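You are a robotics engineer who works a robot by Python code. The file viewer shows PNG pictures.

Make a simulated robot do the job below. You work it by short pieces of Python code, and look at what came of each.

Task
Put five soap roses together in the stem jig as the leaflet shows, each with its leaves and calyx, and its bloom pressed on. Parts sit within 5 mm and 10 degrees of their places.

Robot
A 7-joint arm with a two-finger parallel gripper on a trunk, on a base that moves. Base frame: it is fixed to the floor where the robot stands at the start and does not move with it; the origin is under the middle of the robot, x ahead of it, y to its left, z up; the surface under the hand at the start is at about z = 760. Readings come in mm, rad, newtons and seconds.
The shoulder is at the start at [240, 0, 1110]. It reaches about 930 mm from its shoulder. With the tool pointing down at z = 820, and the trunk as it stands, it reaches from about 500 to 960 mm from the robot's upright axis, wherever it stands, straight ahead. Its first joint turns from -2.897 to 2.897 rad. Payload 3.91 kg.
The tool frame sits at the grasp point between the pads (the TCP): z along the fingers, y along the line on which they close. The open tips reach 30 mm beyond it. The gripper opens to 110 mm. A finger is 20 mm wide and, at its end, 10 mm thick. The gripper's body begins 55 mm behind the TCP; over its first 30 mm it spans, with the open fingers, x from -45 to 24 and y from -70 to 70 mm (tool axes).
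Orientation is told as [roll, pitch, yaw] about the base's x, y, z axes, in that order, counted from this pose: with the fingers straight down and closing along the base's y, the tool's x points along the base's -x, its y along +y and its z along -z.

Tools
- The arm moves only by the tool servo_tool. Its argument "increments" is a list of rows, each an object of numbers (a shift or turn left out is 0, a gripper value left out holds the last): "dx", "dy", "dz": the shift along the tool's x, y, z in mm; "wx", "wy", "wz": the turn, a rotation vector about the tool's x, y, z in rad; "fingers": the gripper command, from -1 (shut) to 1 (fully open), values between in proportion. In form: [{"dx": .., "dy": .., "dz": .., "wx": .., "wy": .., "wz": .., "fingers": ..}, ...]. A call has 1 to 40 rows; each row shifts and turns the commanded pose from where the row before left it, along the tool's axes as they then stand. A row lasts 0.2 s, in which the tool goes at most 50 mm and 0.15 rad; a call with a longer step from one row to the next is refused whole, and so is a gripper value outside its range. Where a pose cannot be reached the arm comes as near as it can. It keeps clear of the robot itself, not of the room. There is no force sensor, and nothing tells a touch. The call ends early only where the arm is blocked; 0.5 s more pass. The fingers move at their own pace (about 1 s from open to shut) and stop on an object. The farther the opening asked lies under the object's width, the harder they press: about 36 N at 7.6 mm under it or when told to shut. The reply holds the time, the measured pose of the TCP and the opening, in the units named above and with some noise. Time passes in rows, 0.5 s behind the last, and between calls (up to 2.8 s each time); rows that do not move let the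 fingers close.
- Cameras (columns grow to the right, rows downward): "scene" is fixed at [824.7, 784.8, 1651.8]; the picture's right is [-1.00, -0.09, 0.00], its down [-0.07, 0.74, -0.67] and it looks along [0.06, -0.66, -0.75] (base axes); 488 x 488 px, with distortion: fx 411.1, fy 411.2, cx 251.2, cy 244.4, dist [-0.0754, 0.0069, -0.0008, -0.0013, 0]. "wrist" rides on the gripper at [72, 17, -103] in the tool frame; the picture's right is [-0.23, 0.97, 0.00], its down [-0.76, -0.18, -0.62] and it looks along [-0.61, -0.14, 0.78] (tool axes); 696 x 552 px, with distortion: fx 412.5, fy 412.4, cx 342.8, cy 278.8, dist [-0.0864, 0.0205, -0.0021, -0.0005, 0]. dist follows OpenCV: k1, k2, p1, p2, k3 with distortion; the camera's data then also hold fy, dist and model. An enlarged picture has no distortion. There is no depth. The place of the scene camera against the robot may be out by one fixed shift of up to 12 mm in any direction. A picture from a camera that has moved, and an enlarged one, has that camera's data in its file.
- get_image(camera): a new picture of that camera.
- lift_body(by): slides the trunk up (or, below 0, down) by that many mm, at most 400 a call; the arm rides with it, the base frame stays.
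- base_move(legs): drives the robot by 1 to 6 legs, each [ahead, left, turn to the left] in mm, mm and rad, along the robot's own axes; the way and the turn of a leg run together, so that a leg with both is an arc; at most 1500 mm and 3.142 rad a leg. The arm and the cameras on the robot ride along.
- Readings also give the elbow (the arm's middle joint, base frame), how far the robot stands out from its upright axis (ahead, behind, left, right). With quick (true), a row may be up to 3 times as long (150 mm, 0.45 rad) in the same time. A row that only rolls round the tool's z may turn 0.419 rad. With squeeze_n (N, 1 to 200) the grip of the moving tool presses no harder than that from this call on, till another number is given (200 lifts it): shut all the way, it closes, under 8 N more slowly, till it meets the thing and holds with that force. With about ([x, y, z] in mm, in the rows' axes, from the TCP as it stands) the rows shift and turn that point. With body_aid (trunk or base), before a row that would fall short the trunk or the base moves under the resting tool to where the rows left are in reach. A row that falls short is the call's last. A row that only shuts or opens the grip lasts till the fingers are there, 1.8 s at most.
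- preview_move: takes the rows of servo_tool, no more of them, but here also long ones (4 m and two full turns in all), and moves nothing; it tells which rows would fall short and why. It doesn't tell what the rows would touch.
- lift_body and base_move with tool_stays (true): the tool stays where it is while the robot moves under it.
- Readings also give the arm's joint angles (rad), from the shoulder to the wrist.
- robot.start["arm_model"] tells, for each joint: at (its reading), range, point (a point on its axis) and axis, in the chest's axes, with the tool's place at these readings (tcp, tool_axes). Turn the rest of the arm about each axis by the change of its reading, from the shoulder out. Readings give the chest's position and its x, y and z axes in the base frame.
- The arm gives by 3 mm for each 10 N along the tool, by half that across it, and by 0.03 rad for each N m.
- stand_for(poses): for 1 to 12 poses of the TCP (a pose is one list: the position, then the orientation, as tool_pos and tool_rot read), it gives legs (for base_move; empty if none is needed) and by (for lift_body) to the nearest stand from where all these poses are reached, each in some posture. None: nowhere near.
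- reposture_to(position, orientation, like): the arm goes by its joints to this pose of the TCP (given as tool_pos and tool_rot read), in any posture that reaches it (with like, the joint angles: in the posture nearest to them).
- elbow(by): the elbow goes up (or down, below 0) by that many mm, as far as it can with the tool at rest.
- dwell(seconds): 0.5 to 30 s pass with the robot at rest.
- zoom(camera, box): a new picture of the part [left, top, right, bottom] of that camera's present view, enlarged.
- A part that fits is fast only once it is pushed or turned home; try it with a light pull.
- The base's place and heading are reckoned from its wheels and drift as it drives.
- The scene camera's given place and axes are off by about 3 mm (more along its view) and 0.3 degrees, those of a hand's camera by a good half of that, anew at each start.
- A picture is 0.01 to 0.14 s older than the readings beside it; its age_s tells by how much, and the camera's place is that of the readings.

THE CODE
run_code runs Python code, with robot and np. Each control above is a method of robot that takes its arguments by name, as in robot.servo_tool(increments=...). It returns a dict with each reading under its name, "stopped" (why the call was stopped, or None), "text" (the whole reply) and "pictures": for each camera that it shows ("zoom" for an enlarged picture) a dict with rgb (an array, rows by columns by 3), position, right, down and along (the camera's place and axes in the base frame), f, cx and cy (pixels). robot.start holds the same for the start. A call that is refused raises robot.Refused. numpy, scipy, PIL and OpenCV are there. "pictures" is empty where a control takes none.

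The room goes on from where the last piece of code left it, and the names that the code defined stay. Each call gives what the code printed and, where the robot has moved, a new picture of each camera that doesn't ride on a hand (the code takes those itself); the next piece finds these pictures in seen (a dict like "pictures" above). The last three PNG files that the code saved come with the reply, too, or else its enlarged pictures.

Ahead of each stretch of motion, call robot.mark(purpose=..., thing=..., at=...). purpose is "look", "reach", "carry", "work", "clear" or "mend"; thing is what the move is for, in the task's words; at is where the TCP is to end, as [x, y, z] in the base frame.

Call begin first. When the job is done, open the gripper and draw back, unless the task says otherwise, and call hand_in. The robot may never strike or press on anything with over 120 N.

Request:
begin()

```text
The code runs in /workdir/runs/start0.
time_s: 0.0
tool_pos: [475.5, -343.7, 1058.4]
tool_rot: [0.0, 0.0, 0.0]
grip_width: 110.0
joint angles: [-0.084, 1.817, 1.306, 2.016, 1.232, 1.695, 1.155]
elbow: [591.1, -4.4, 1210.0]
trunk travel left (down, up): [-625.0, 57.0]
robot x, y, heading: [4.2, -0.1, -0.002]
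stands out: [660.0, 340.0, 340.0, 414.0]
chest position: [139.9, 0.4, 1110.1]
chest axes: [[1.0, 0.0, 0.0], [0.0, 1.0, 0.0], [0.0, 0.0, 1.0]]
at 0 s; pictures: scene
```

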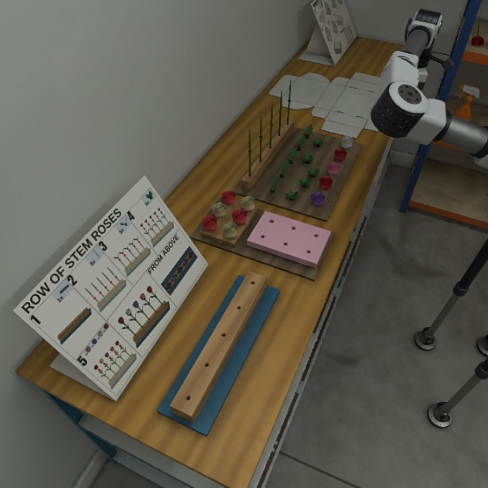

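```python
from PIL import Image
import cv2
print(robot.start.keys())
print(robot.start['text'])
print(robot.start['arm_model'])
def save(p,name):
    Image.fromarray(p['rgb']).save(name)
r=robot.zoom(camera='scene',box=[10,170,220,410]); save(r['pictures']['zoom'],'z1.png'); print(r['text']); print({k:v for k,v in r['pictures']['zoom'].items() if k!='rgb'}, r['pictures']['zoom']['rgb'].shape)
r=robot.zoom(camera='scene',box=[190,70,390,290]); save(r['pictures']['zoom'],'z2.png')
r=robot.get_image(camera='wrist'); save(r['pictures']['wrist'],'w.png'); print({k:v for k,v in r['pictures']['wrist'].items() if k!='rgb'})
```

```text
dict_keys(['stopped', 'text', 'time_s', 'tool_pos', 'tool_rot', 'grip_width', 'joint angles', 'elbow', 'trunk travel left (down, up)', 'robot x, y, heading', 'stands out', 'chest position', 'chest axes', 'pictures', 'arm_model'])
time_s: 0.0
tool_pos: [475.5, -343.7, 1058.4]
tool_rot: [0.0, 0.0, 0.0]
grip_width: 110.0
joint angles: [-0.084, 1.817, 1.306, 2.016, 1.232, 1.695, 1.155]
elbow: [591.1, -4.4, 1210.0]
trunk travel left (down, up): [-625.0, 57.0]
robot x, y, heading: [4.2, -0.1, -0.002]
stands out: [660.0, 340.0, 340.0, 414.0]
chest position: [139.9, 0.4, 1110.1]
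chest axes: [[1.0, 0.0, 0.0], [0.0, 1.0, 0.0], [0.0, 0.0, 1.0]]
{'at': [-0.0843, 1.81724, 1.30638, 2.0162, 1.23238, 1.69454, 1.15576], 'range': [[-2.86234, 2.86234], [-1.15192, 2.16421], [-2.56563, 2.56563], [0.03491, 2.56563], [-2.86234, 2.86234], [-2.00713, 2.00713], [-3.00197, 3.00197]], 'point': [[100.0, 0.0, 100.0], [100.0, 0.0, 0.0], [204.4, 8.8, 26.4], [448.5, -4.7, 96.8], [433.4, -121.4, 122.6], [335.4, -343.7, 152.9], [335.4, -343.7, 82.9]], 'axis': [[0.0, 0.0, -1.0], [0.0842, -0.9965, 0.0], [0.9663, 0.0816, 0.244], [0.2567, -0.2406, -0.9361], [-0.4003, -0.908, 0.1236], [0.915, -0.4034, -0.0001], [-0.0001, -0.0001, -1.0]], 'slides': [False, False, False, False, False, False, False], 'tcp': [335.4, -343.7, -52.1], 'tool_axes': [[-1.0, 0.0001, 0.0001], [0.0001, 1.0, -0.0001], [-0.0001, -0.0001, -1.0]]}
1.96 times; it has an f, cx and cy of its own
{'position': array([ 824.7,  784.8, 1651.8]), 'right': array([-0.9957, -0.0931,  0.    ]), 'down': array([-0.0695,  0.7432, -0.6654]), 'along': array([ 0.0619, -0.6625, -0.7465]), 'f': 806.9, 'cx': 520.3, 'cy': 149.7, 'age_s': 0.123} (488, 488, 3)
{'position': array([ 402.6, -326.8, 1161.4]), 'right': array([2.275e-01, 9.738e-01, 8.000e-04]), 'down': array([ 0.7608, -0.1781,  0.6241]), 'along': array([ 0.6079, -0.1414, -0.7813]), 'f': 412.5, 'cx': 342.8, 'cy': 278.8, 'fy': 412.4, 'dist': array([-0.0864,  0.0205, -0.0021, -0.0005,  0.    ]), 'model': 'radial', 'age_s': 0.038}
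at 0 s; pictures: z1.png, z2.png, w.png
```

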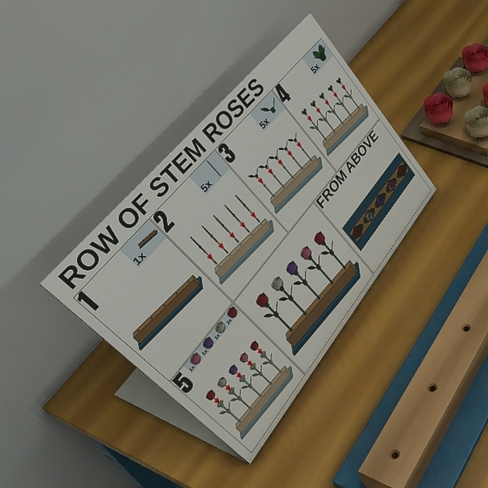

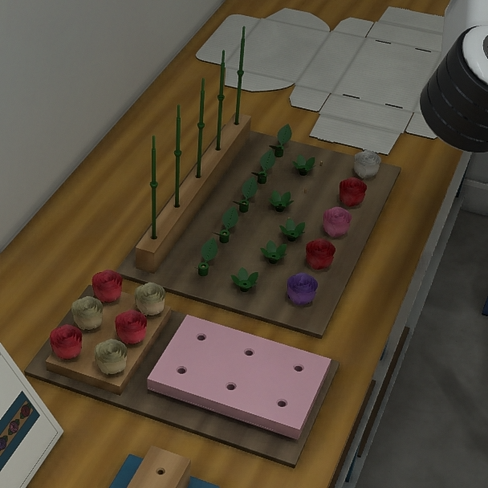

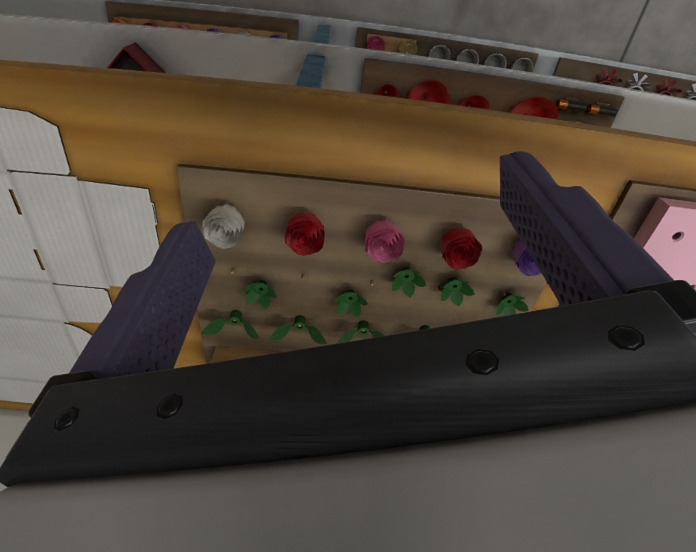

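```python
def zm(cam,box,name,scale=2):
    r=robot.zoom(camera=cam,box=box); p=r['pictures']['zoom']
    im=Image.fromarray(p['rgb']); im=im.resize((im.width*scale,im.height*scale),Image.LANCZOS); im.save(name); return p
L1=zm('scene',[85,290,165,370],'z1.png')
L2=zm('scene',[75,325,155,405],'z2.png')
L3=zm('scene',[135,230,215,310],'z3.png')
```

```text
at 0 s; pictures: z1.png, z2.png, z3.png
```

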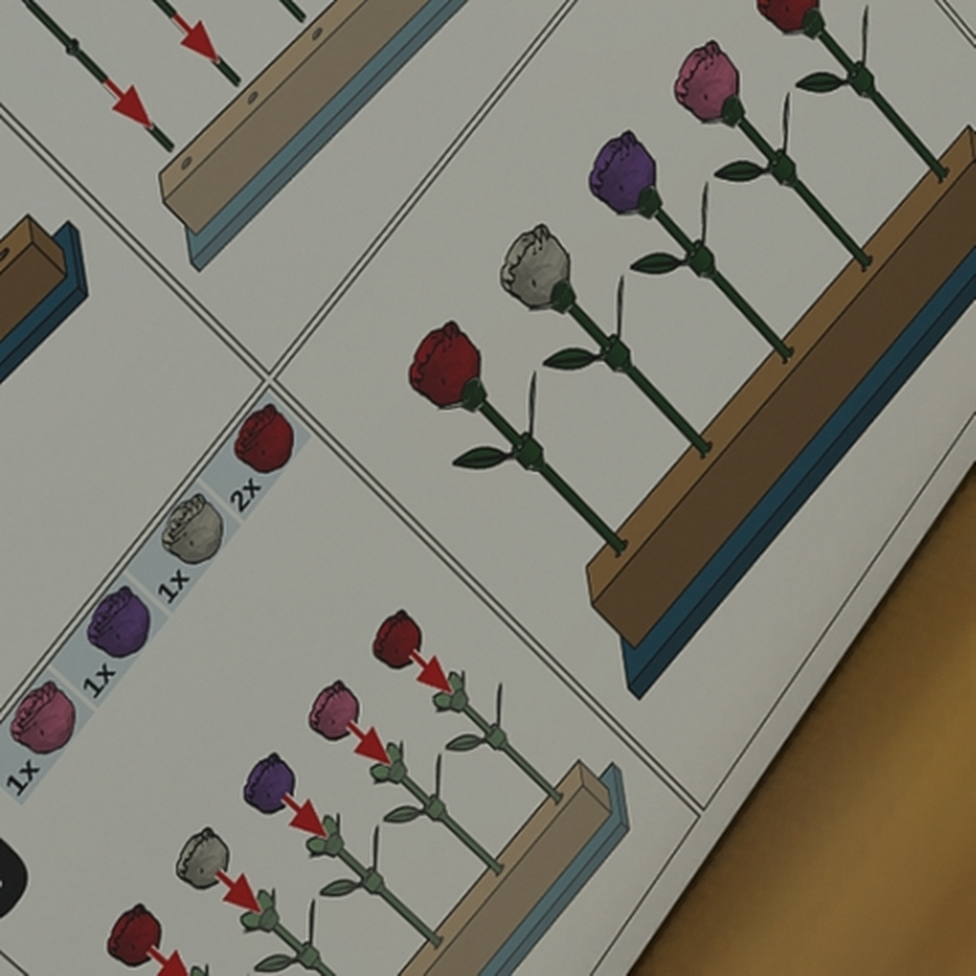

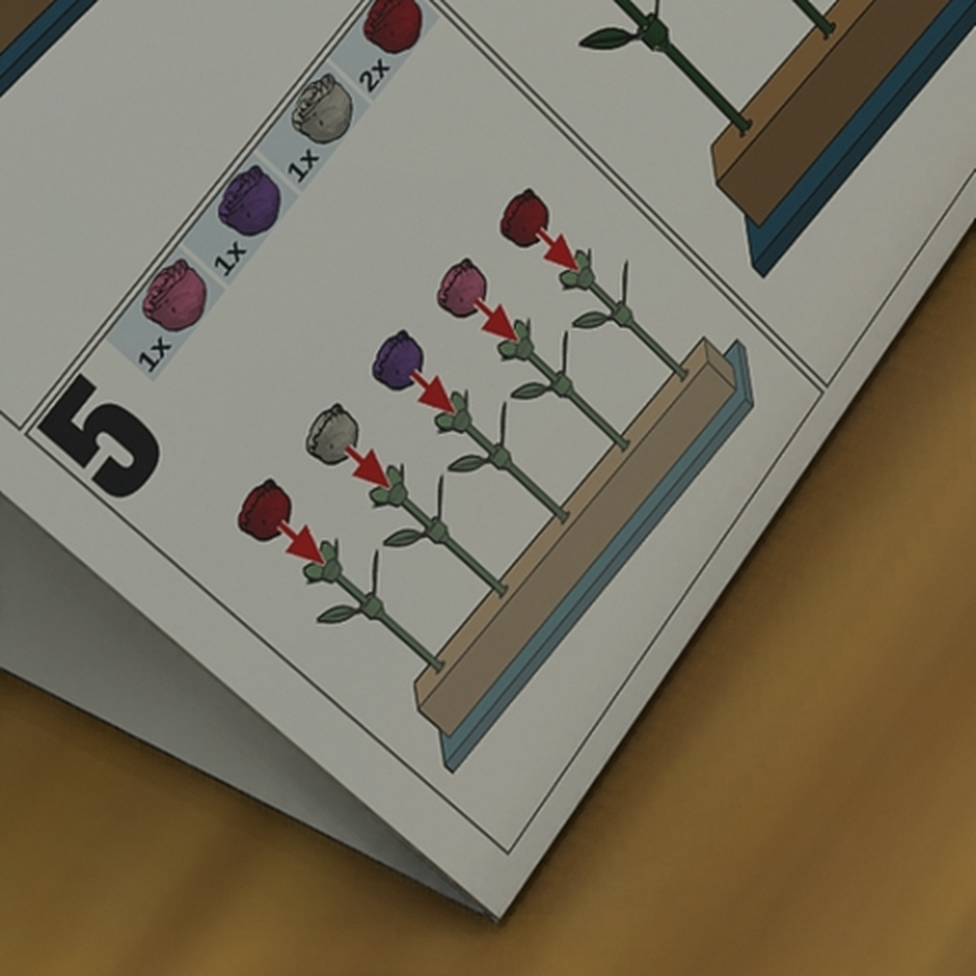

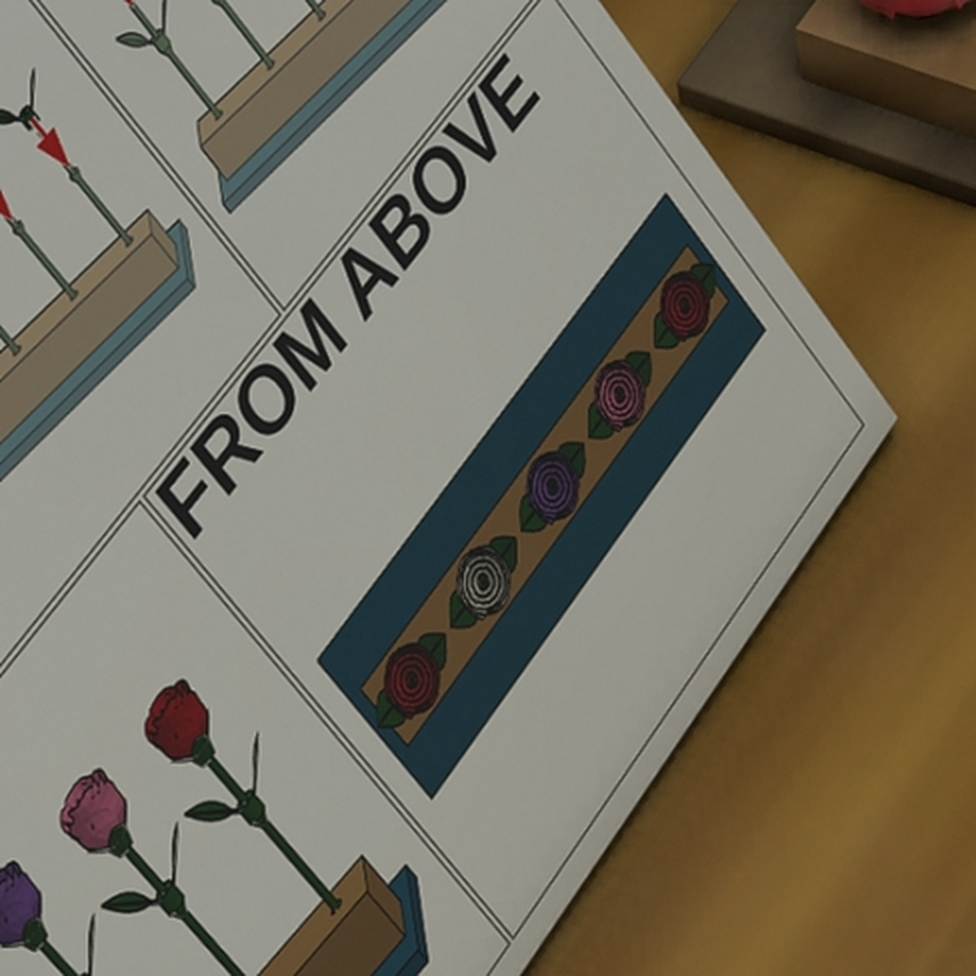

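```python
L4=zm('scene',[40,270,120,350],'z1.png')
L5=zm('scene',[75,235,155,315],'z2.png')
L6=zm('scene',[110,180,190,260],'z3.png')
```

```text
at 0 s; pictures: z1.png, z2.png, z3.png
```

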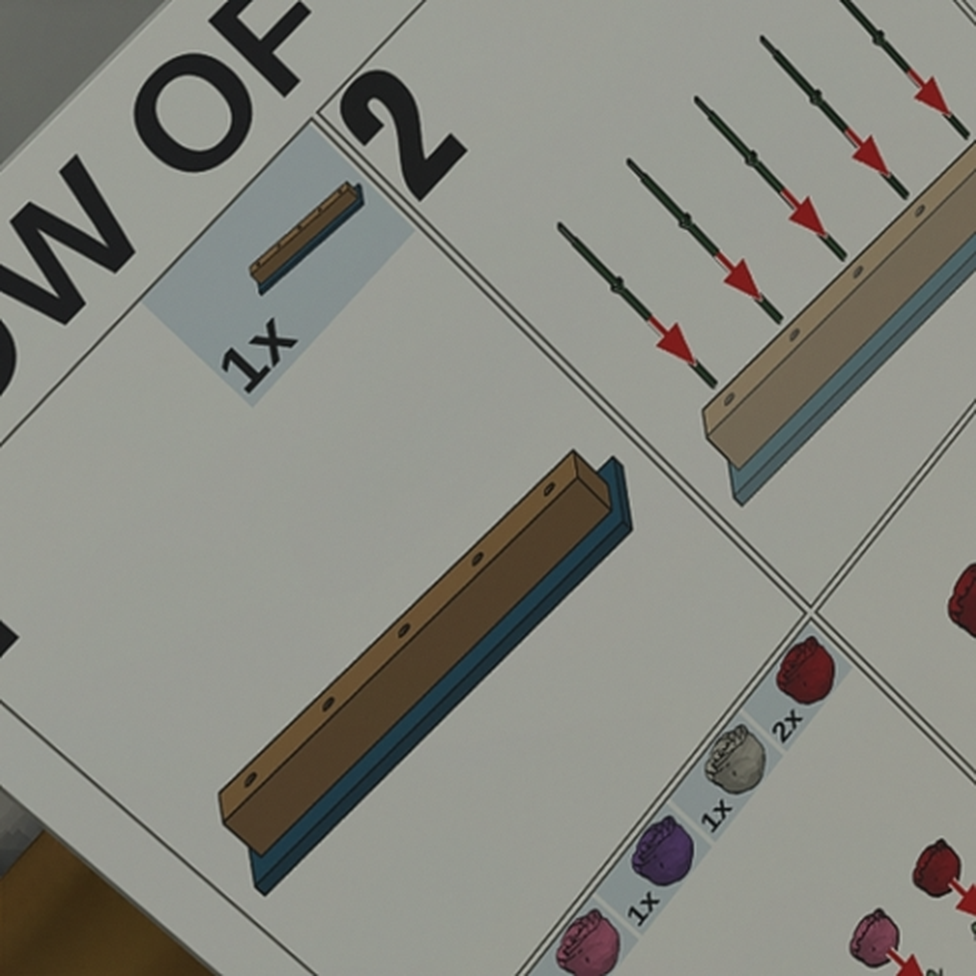

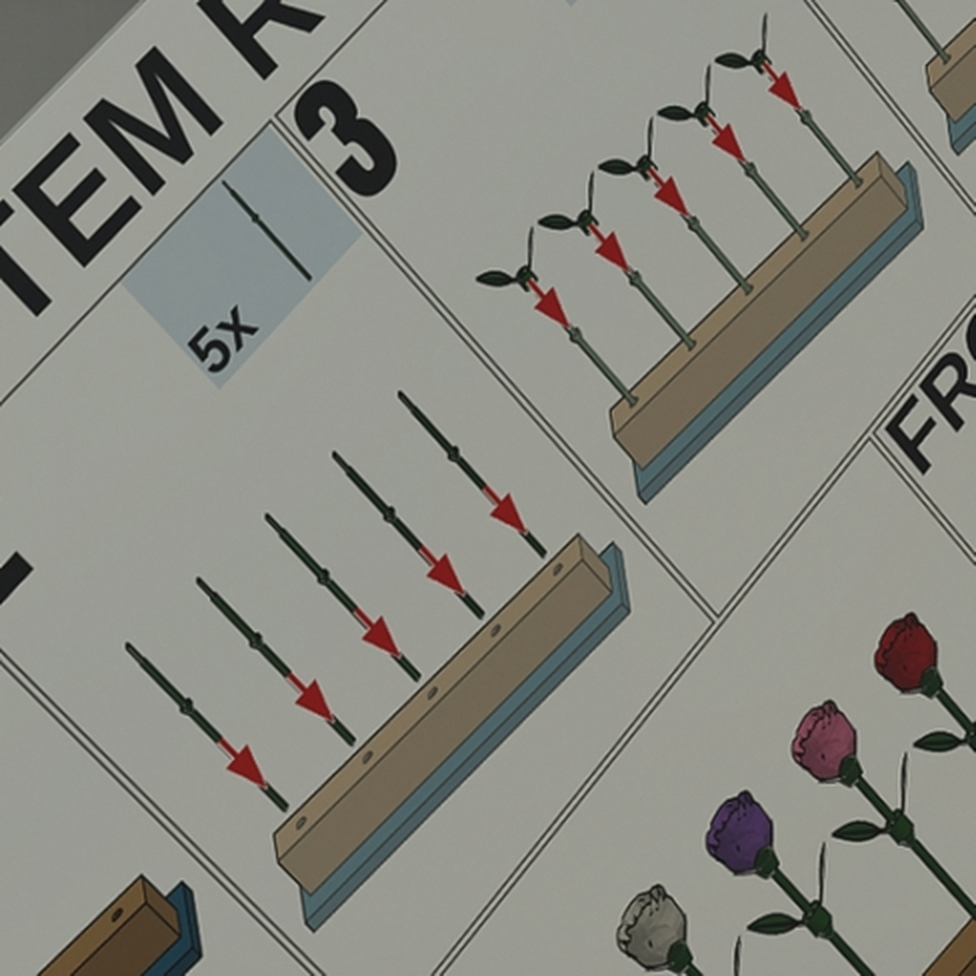

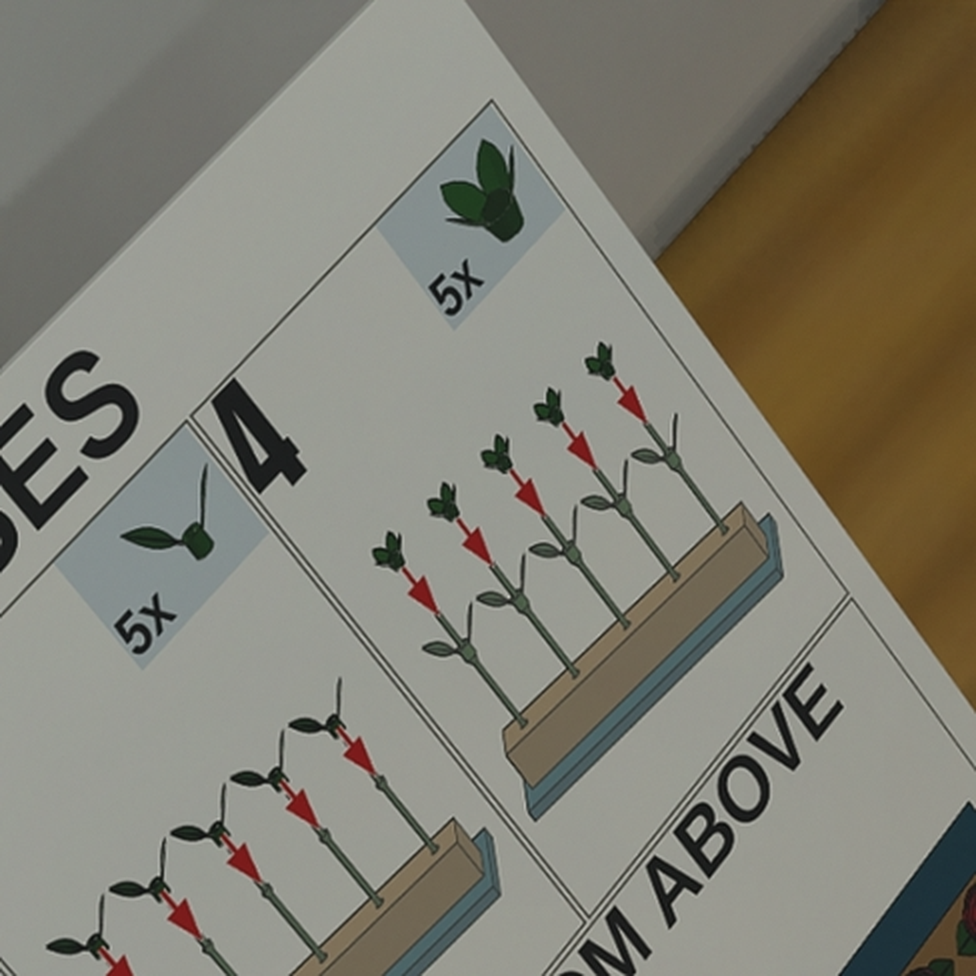

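```python
T1=zm('scene',[230,120,310,200],'z1.png')
T2=zm('scene',[280,125,360,205],'z2.png')
T3=zm('scene',[235,75,315,155],'z3.png')
```

```text
at 0 s; pictures: z1.png, z2.png, z3.png
```

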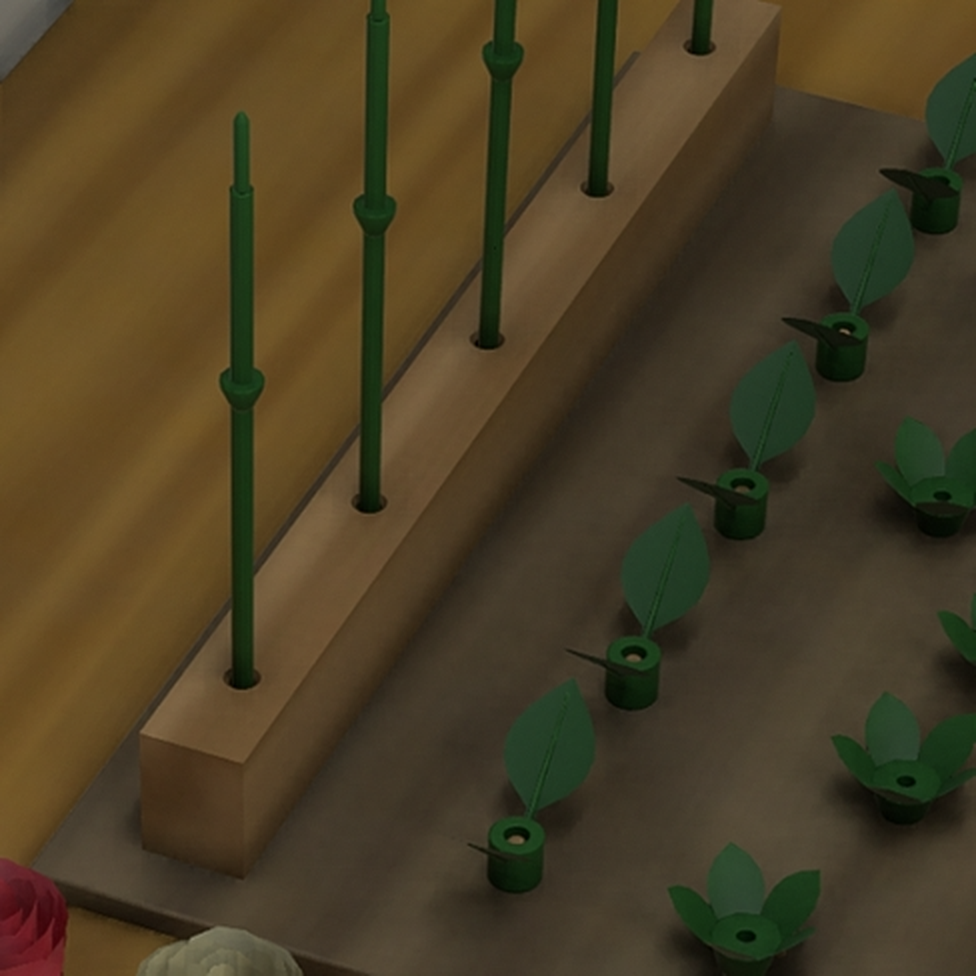

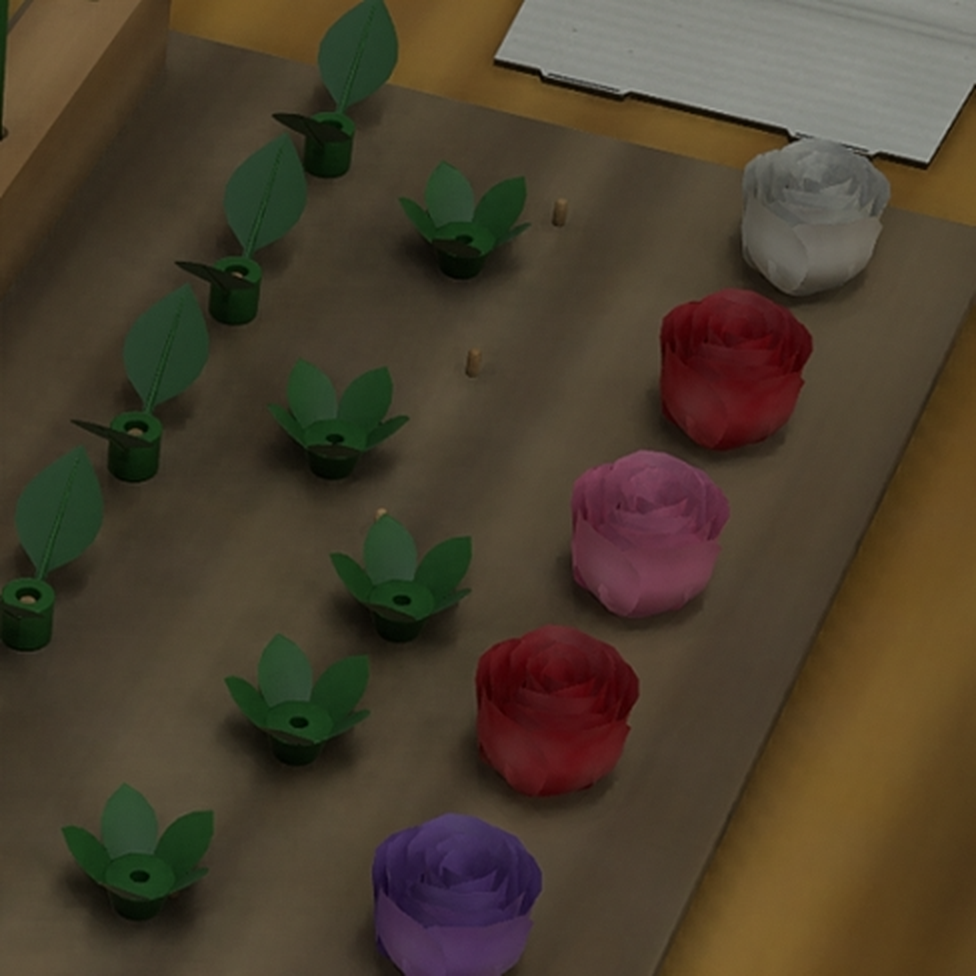

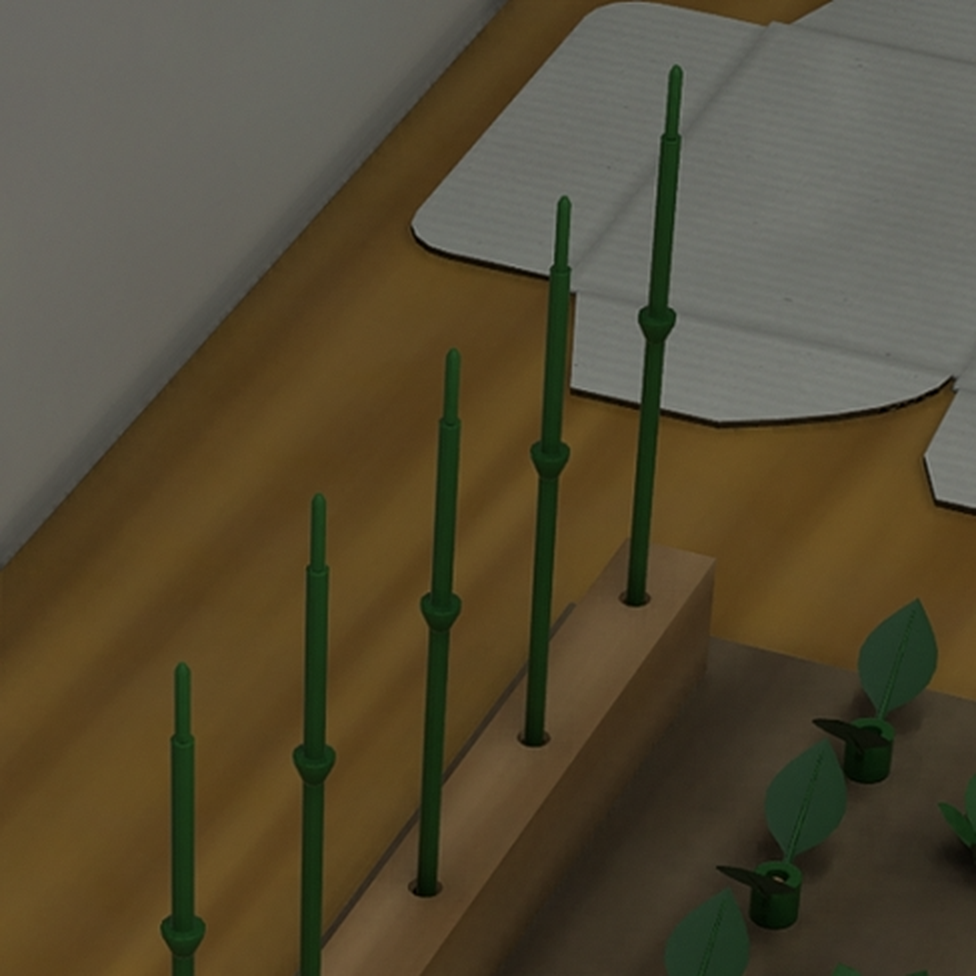

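```python
J1=zm('scene',[145,350,230,435],'z1.png')
J2=zm('scene',[200,265,285,350],'z2.png')
J3=zm('scene',[135,260,315,440],'z3.png')
```

```text
at 0 s; pictures: z1.png, z2.png, z3.png
```

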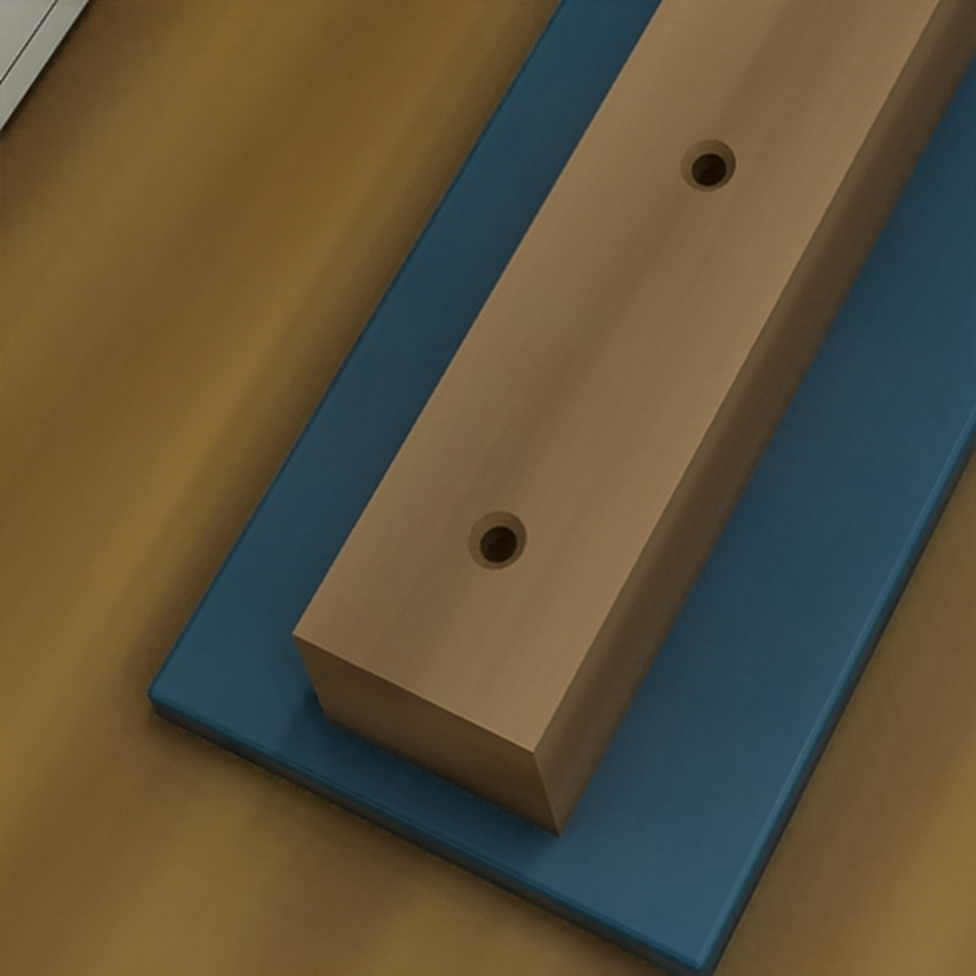

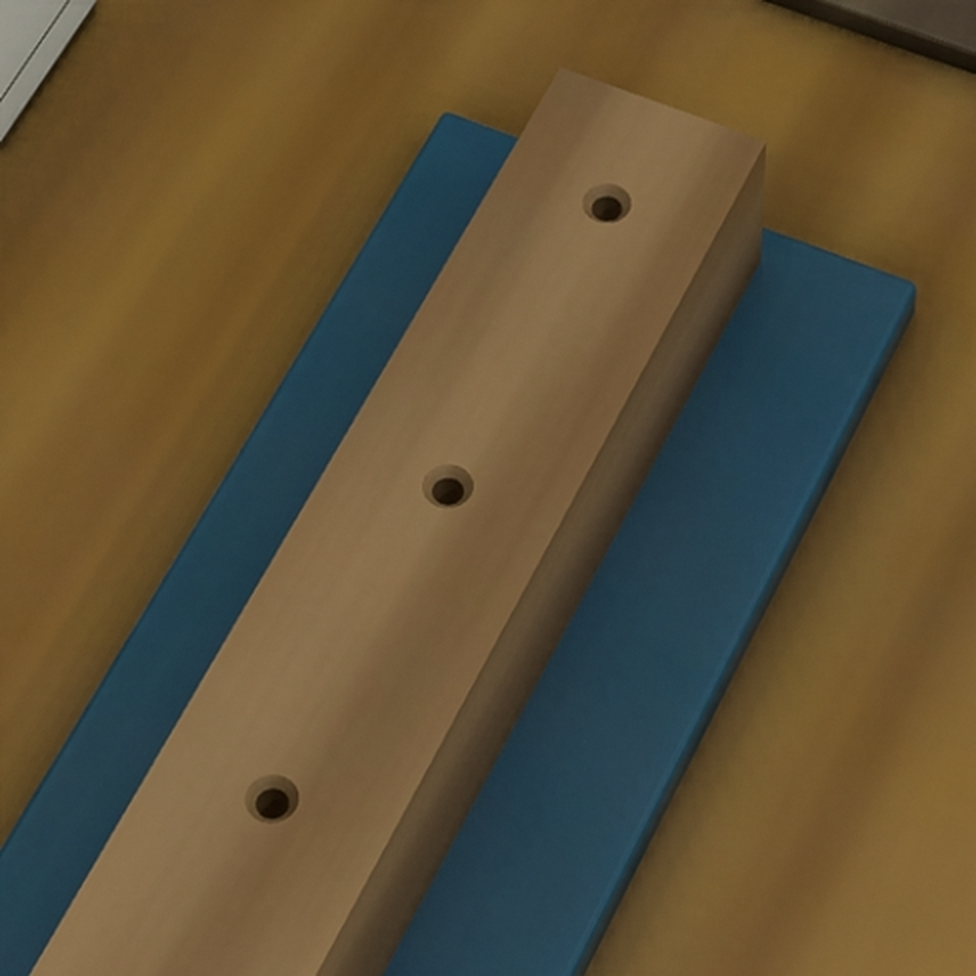

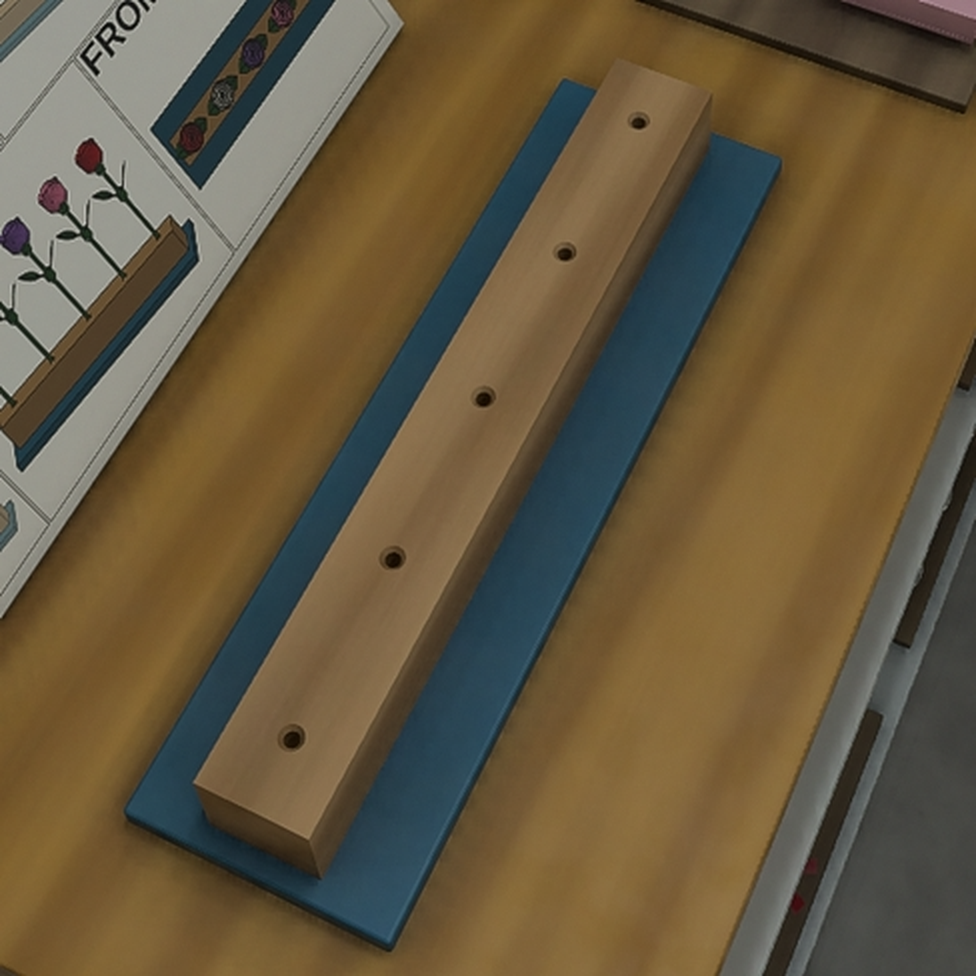

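```python
np.set_printoptions(precision=2,suppress=True,linewidth=150)
def ray(p,u,v,s=1):
    u=(u+0.5)/s-0.5; v=(v+0.5)/s-0.5
    if 'dist' in p and p['dist'] is not None:
        K=np.array([[p['f'],0,p['cx']],[0,p.get('fy',p['f']),p['cy']],[0,0,1.]])
        x,y=cv2.undistortPointsIter(np.array([[[u,v]]],float),K,np.array(p['dist'],float),None,None,(3,50,1e-9))[0,0]
    else:
        x=(u-p['cx'])/p['f']; y=(v-p['cy'])/p['f']
    d=np.array(p['along'])+x*np.array(p['right'])+y*np.array(p['down'])
    return np.array(p['position'],float), d/np.linalg.norm(d)
def onz(p,u,v,z,s=1):
    o,d=ray(p,u,v,s); return o+d*(z-o[2])/d[2]
def proj(p,X,s=1):
    X=np.asarray(X,float)-p['position']; 
    M=np.array([p['right'],p['down'],p['along']]).T
    c=np.linalg.solve(M,X); x,y=c[0]/c[2],c[1]/c[2]
    if 'dist' in p and p['dist'] is not None:
        k1,k2,p1,p2,k3=p['dist']; r2=x*x+y*y; f=1+k1*r2+k2*r2*r2+k3*r2**3
        x,y=x*f+2*p1*x*y+p2*(r2+2*x*x), y*f+p1*(r2+2*y*y)+2*p2*x*y
    u=p['f']*x+p['cx']; v=p.get('fy',p['f'])*y+p['cy']
    return np.array([(u+0.5)*s-0.5,(v+0.5)*s-0.5])
def tri(rays):
    A=np.zeros((3,3)); b=np.zeros(3)
    for o,d in rays:
        P=np.eye(3)-np.outer(d,d); A+=P; b+=P@o
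    X=np.linalg.solve(A,b)
    return X,[round(float(np.linalg.norm(np.cross(X-o,d))),2) for o,d in rays]
def vert(p,top,bot,zb,s=2):
    B=onz(p,*bot,zb,s); o,d=ray(p,*top,s)
    t=np.dot(B[:2]-o[:2],d[:2])/np.dot(d[:2],d[:2]); return B,o+t*d
print('jig base corners',[onz(J3,*q,766,2) for q in [(125,812),(391,945),(782,158),(565,79)]])
print('jig block',vert(J1,(535,752),(560,835),766),vert(J1,(293,634),(326,717),766))
for z in (800,806,812):
  print(z,[onz(J3,*q,z,2) for q in [(291,737),(392,557),(483,397),(565,252),(638,121)]])
print('rack',vert(T1,(244,763),(245,879),766),vert(T1,(140,734),(143,848),766))
for q in [(241,679),(369,503),(487,341),(597,189),(700,47)]: print(onz(T1,*q,800,2))
print('stem',vert(T1,(241,112),(241,679),800),vert(T1,(241,188),(241,679),800),vert(T1,(241,381),(241,679),800))
print('leaf',[onz(T1,*q,766,2) for q in [(515,876),(632,693),(740,523),(841,366),(935,219)]])
print('leaf h',vert(T1,(516,834),(515,876),766))
print('calyx',[onz(T2,*q,766,2) for q in [(137,905),(296,750),(397,627),(332,465),(459,264)]])
print('bloom',[onz(T2,*q,786,2) for q in [(456,900),(556,712),(648,535),(735,370),(815,218)]])
S0=robot.get_image(camera='scene')['pictures']['scene']
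print('table',[onz(S0,*q,760) for q in [(18,372),(250,487),(385,150),(400,45),(315,35)]])
W0=robot.get_image(camera='wrist')['pictures']['wrist']
print('bloom w',[onz(W0,*q,786) for q in [(461,248),(384,241),(305,234),(224,227)]])
```

```text
jig base corners [array([1054.59,  494.12,  766.  ]), array([940.38, 533.76, 766.  ]), array([807.92, 150.82, 766.  ]), array([921.  , 111.79, 766.  ])]
jig block (array([971.36, 512.44, 766.  ]), array([971.18, 512.35, 810.56])) (array([1019.99,  495.22,  766.  ]), array([1019.87,  495.14,  808.97]))
800 [array([987.9 , 470.83, 800.  ]), array([960.79, 392.84, 800.  ]), array([933.35, 315.38, 800.  ]), array([905.96, 237.47, 800.  ]), array([879.15, 159.77, 800.  ])]
806 [array([986.75, 473.04, 806.  ]), array([959.83, 395.6 , 806.  ]), array([932.58, 318.68, 806.  ]), array([905.39, 241.32, 806.  ]), array([878.76, 164.17, 806.  ])]
812 [array([985.6 , 475.26, 812.  ]), array([958.87, 398.36, 812.  ]), array([931.82, 321.99, 812.  ]), array([904.81, 245.18, 812.  ]), array([878.38, 168.57, 812.  ])]
rack (array([ 923.2 , -228.93,  766.  ]), array([ 923.38, -228.91,  806.28])) (array([ 952.03, -239.03,  766.  ]), array([ 952.13, -239.02,  805.62]))
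[ 928.27 -271.43  800.  ]
[ 899.86 -352.43  800.  ]
[ 871.65 -432.74  800.  ]
[ 843.43 -513.65  800.  ]
[ 815.1  -594.68  800.  ]
stem (array([ 928.27, -271.43,  800.  ]), array([ 927.81, -271.47,  975.26])) (array([ 928.27, -271.43,  800.  ]), array([ 927.86, -271.47,  953.78])) (array([ 928.27, -271.43,  800.  ]), array([ 928.02, -271.45,  896.58]))
leaf [array([ 850.63, -236.95,  766.  ]), array([ 822.48, -317.64,  766.  ]), array([ 794.52, -398.38,  766.  ]), array([ 766.4, -478.5,  766. ]), array([ 738.38, -558.85,  766.  ])]
leaf h (array([ 850.63, -236.95,  766.  ]), array([ 850.93, -236.94,  780.78]))
calyx [array([ 787.96, -206.87,  766.  ]), array([ 746.12, -274.52,  766.  ]), array([ 718.05, -330.71,  766.  ]), array([ 736.5 , -403.95,  766.  ]), array([ 697.95, -508.34,  766.  ])]
bloom [array([ 705.87, -194.19,  786.  ]), array([ 677.72, -273.05,  786.  ]), array([ 649.73, -353.12,  786.  ]), array([ 621.27, -433.52,  786.  ]), array([ 593.16, -513.05,  786.  ])]
table [array([1402.6 ,  441.29,  760.  ]), array([841.91, 621.23, 760.  ]), array([ 447.48, -519.86,  760.  ]), array([  233.46, -1512.17,   760.  ]), array([  690.56, -1584.34,   760.  ])]
bloom w [array([ 682.13, -257.35,  786.  ]), array([ 653.71, -339.19,  786.  ]), array([ 625.53, -420.24,  786.  ]), array([ 597.09, -501.96,  786.  ])]
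at 0 s; pictures: none, as the robot has not moved
```

```python
zm('scene',[308,230,488,480],'z1.png')
zm('scene',[348,0,488,180],'z2.png')
r=robot.zoom(camera='wrist',box=[190,190,400,356]); Wz=r['pictures']['zoom']; print(Wz['rgb'].shape); Image.fromarray(Wz['rgb']).resize((1392,1104),Image.LANCZOS).save('z3.png')
print([onz(S0,*q,0) for q in [(425,340),(440,415),(484,345)]])
rs=[robot.get_image(camera='wrist') for i in range(6)]
print(rs[0].keys()); print(rs[0]['text'])
for r in rs: print(r.get('tool_pos'),r.get('tool_rot'),r['pictures']['wrist']['position'],r['pictures']['wrist']['along'].tolist())
```

```text
(549, 696, 3)
[array([ 123.02, -176.49,    0.  ]), array([119.25, 163.59,   0.  ]), array([-147.41, -170.4 ,    0.  ])]
dict_keys(['stopped', 'text', 'taken', 'pictures'])
taken
None None [ 402.6 -326.8 1161.4] [0.6079, -0.1414, -0.7813]
None None [ 402.6 -326.8 1161.4] [0.6079, -0.1414, -0.7813]
None None [ 402.6 -326.8 1161.4] [0.6079, -0.1414, -0.7813]
None None [ 402.6 -326.8 1161.4] [0.6079, -0.1414, -0.7813]
None None [ 402.6 -326.8 1161.4] [0.6079, -0.1414, -0.7813]
None None [ 402.6 -326.8 1161.4] [0.6079, -0.1414, -0.7813]
at 0 s; pictures: z1.png, z2.png, z3.png
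```

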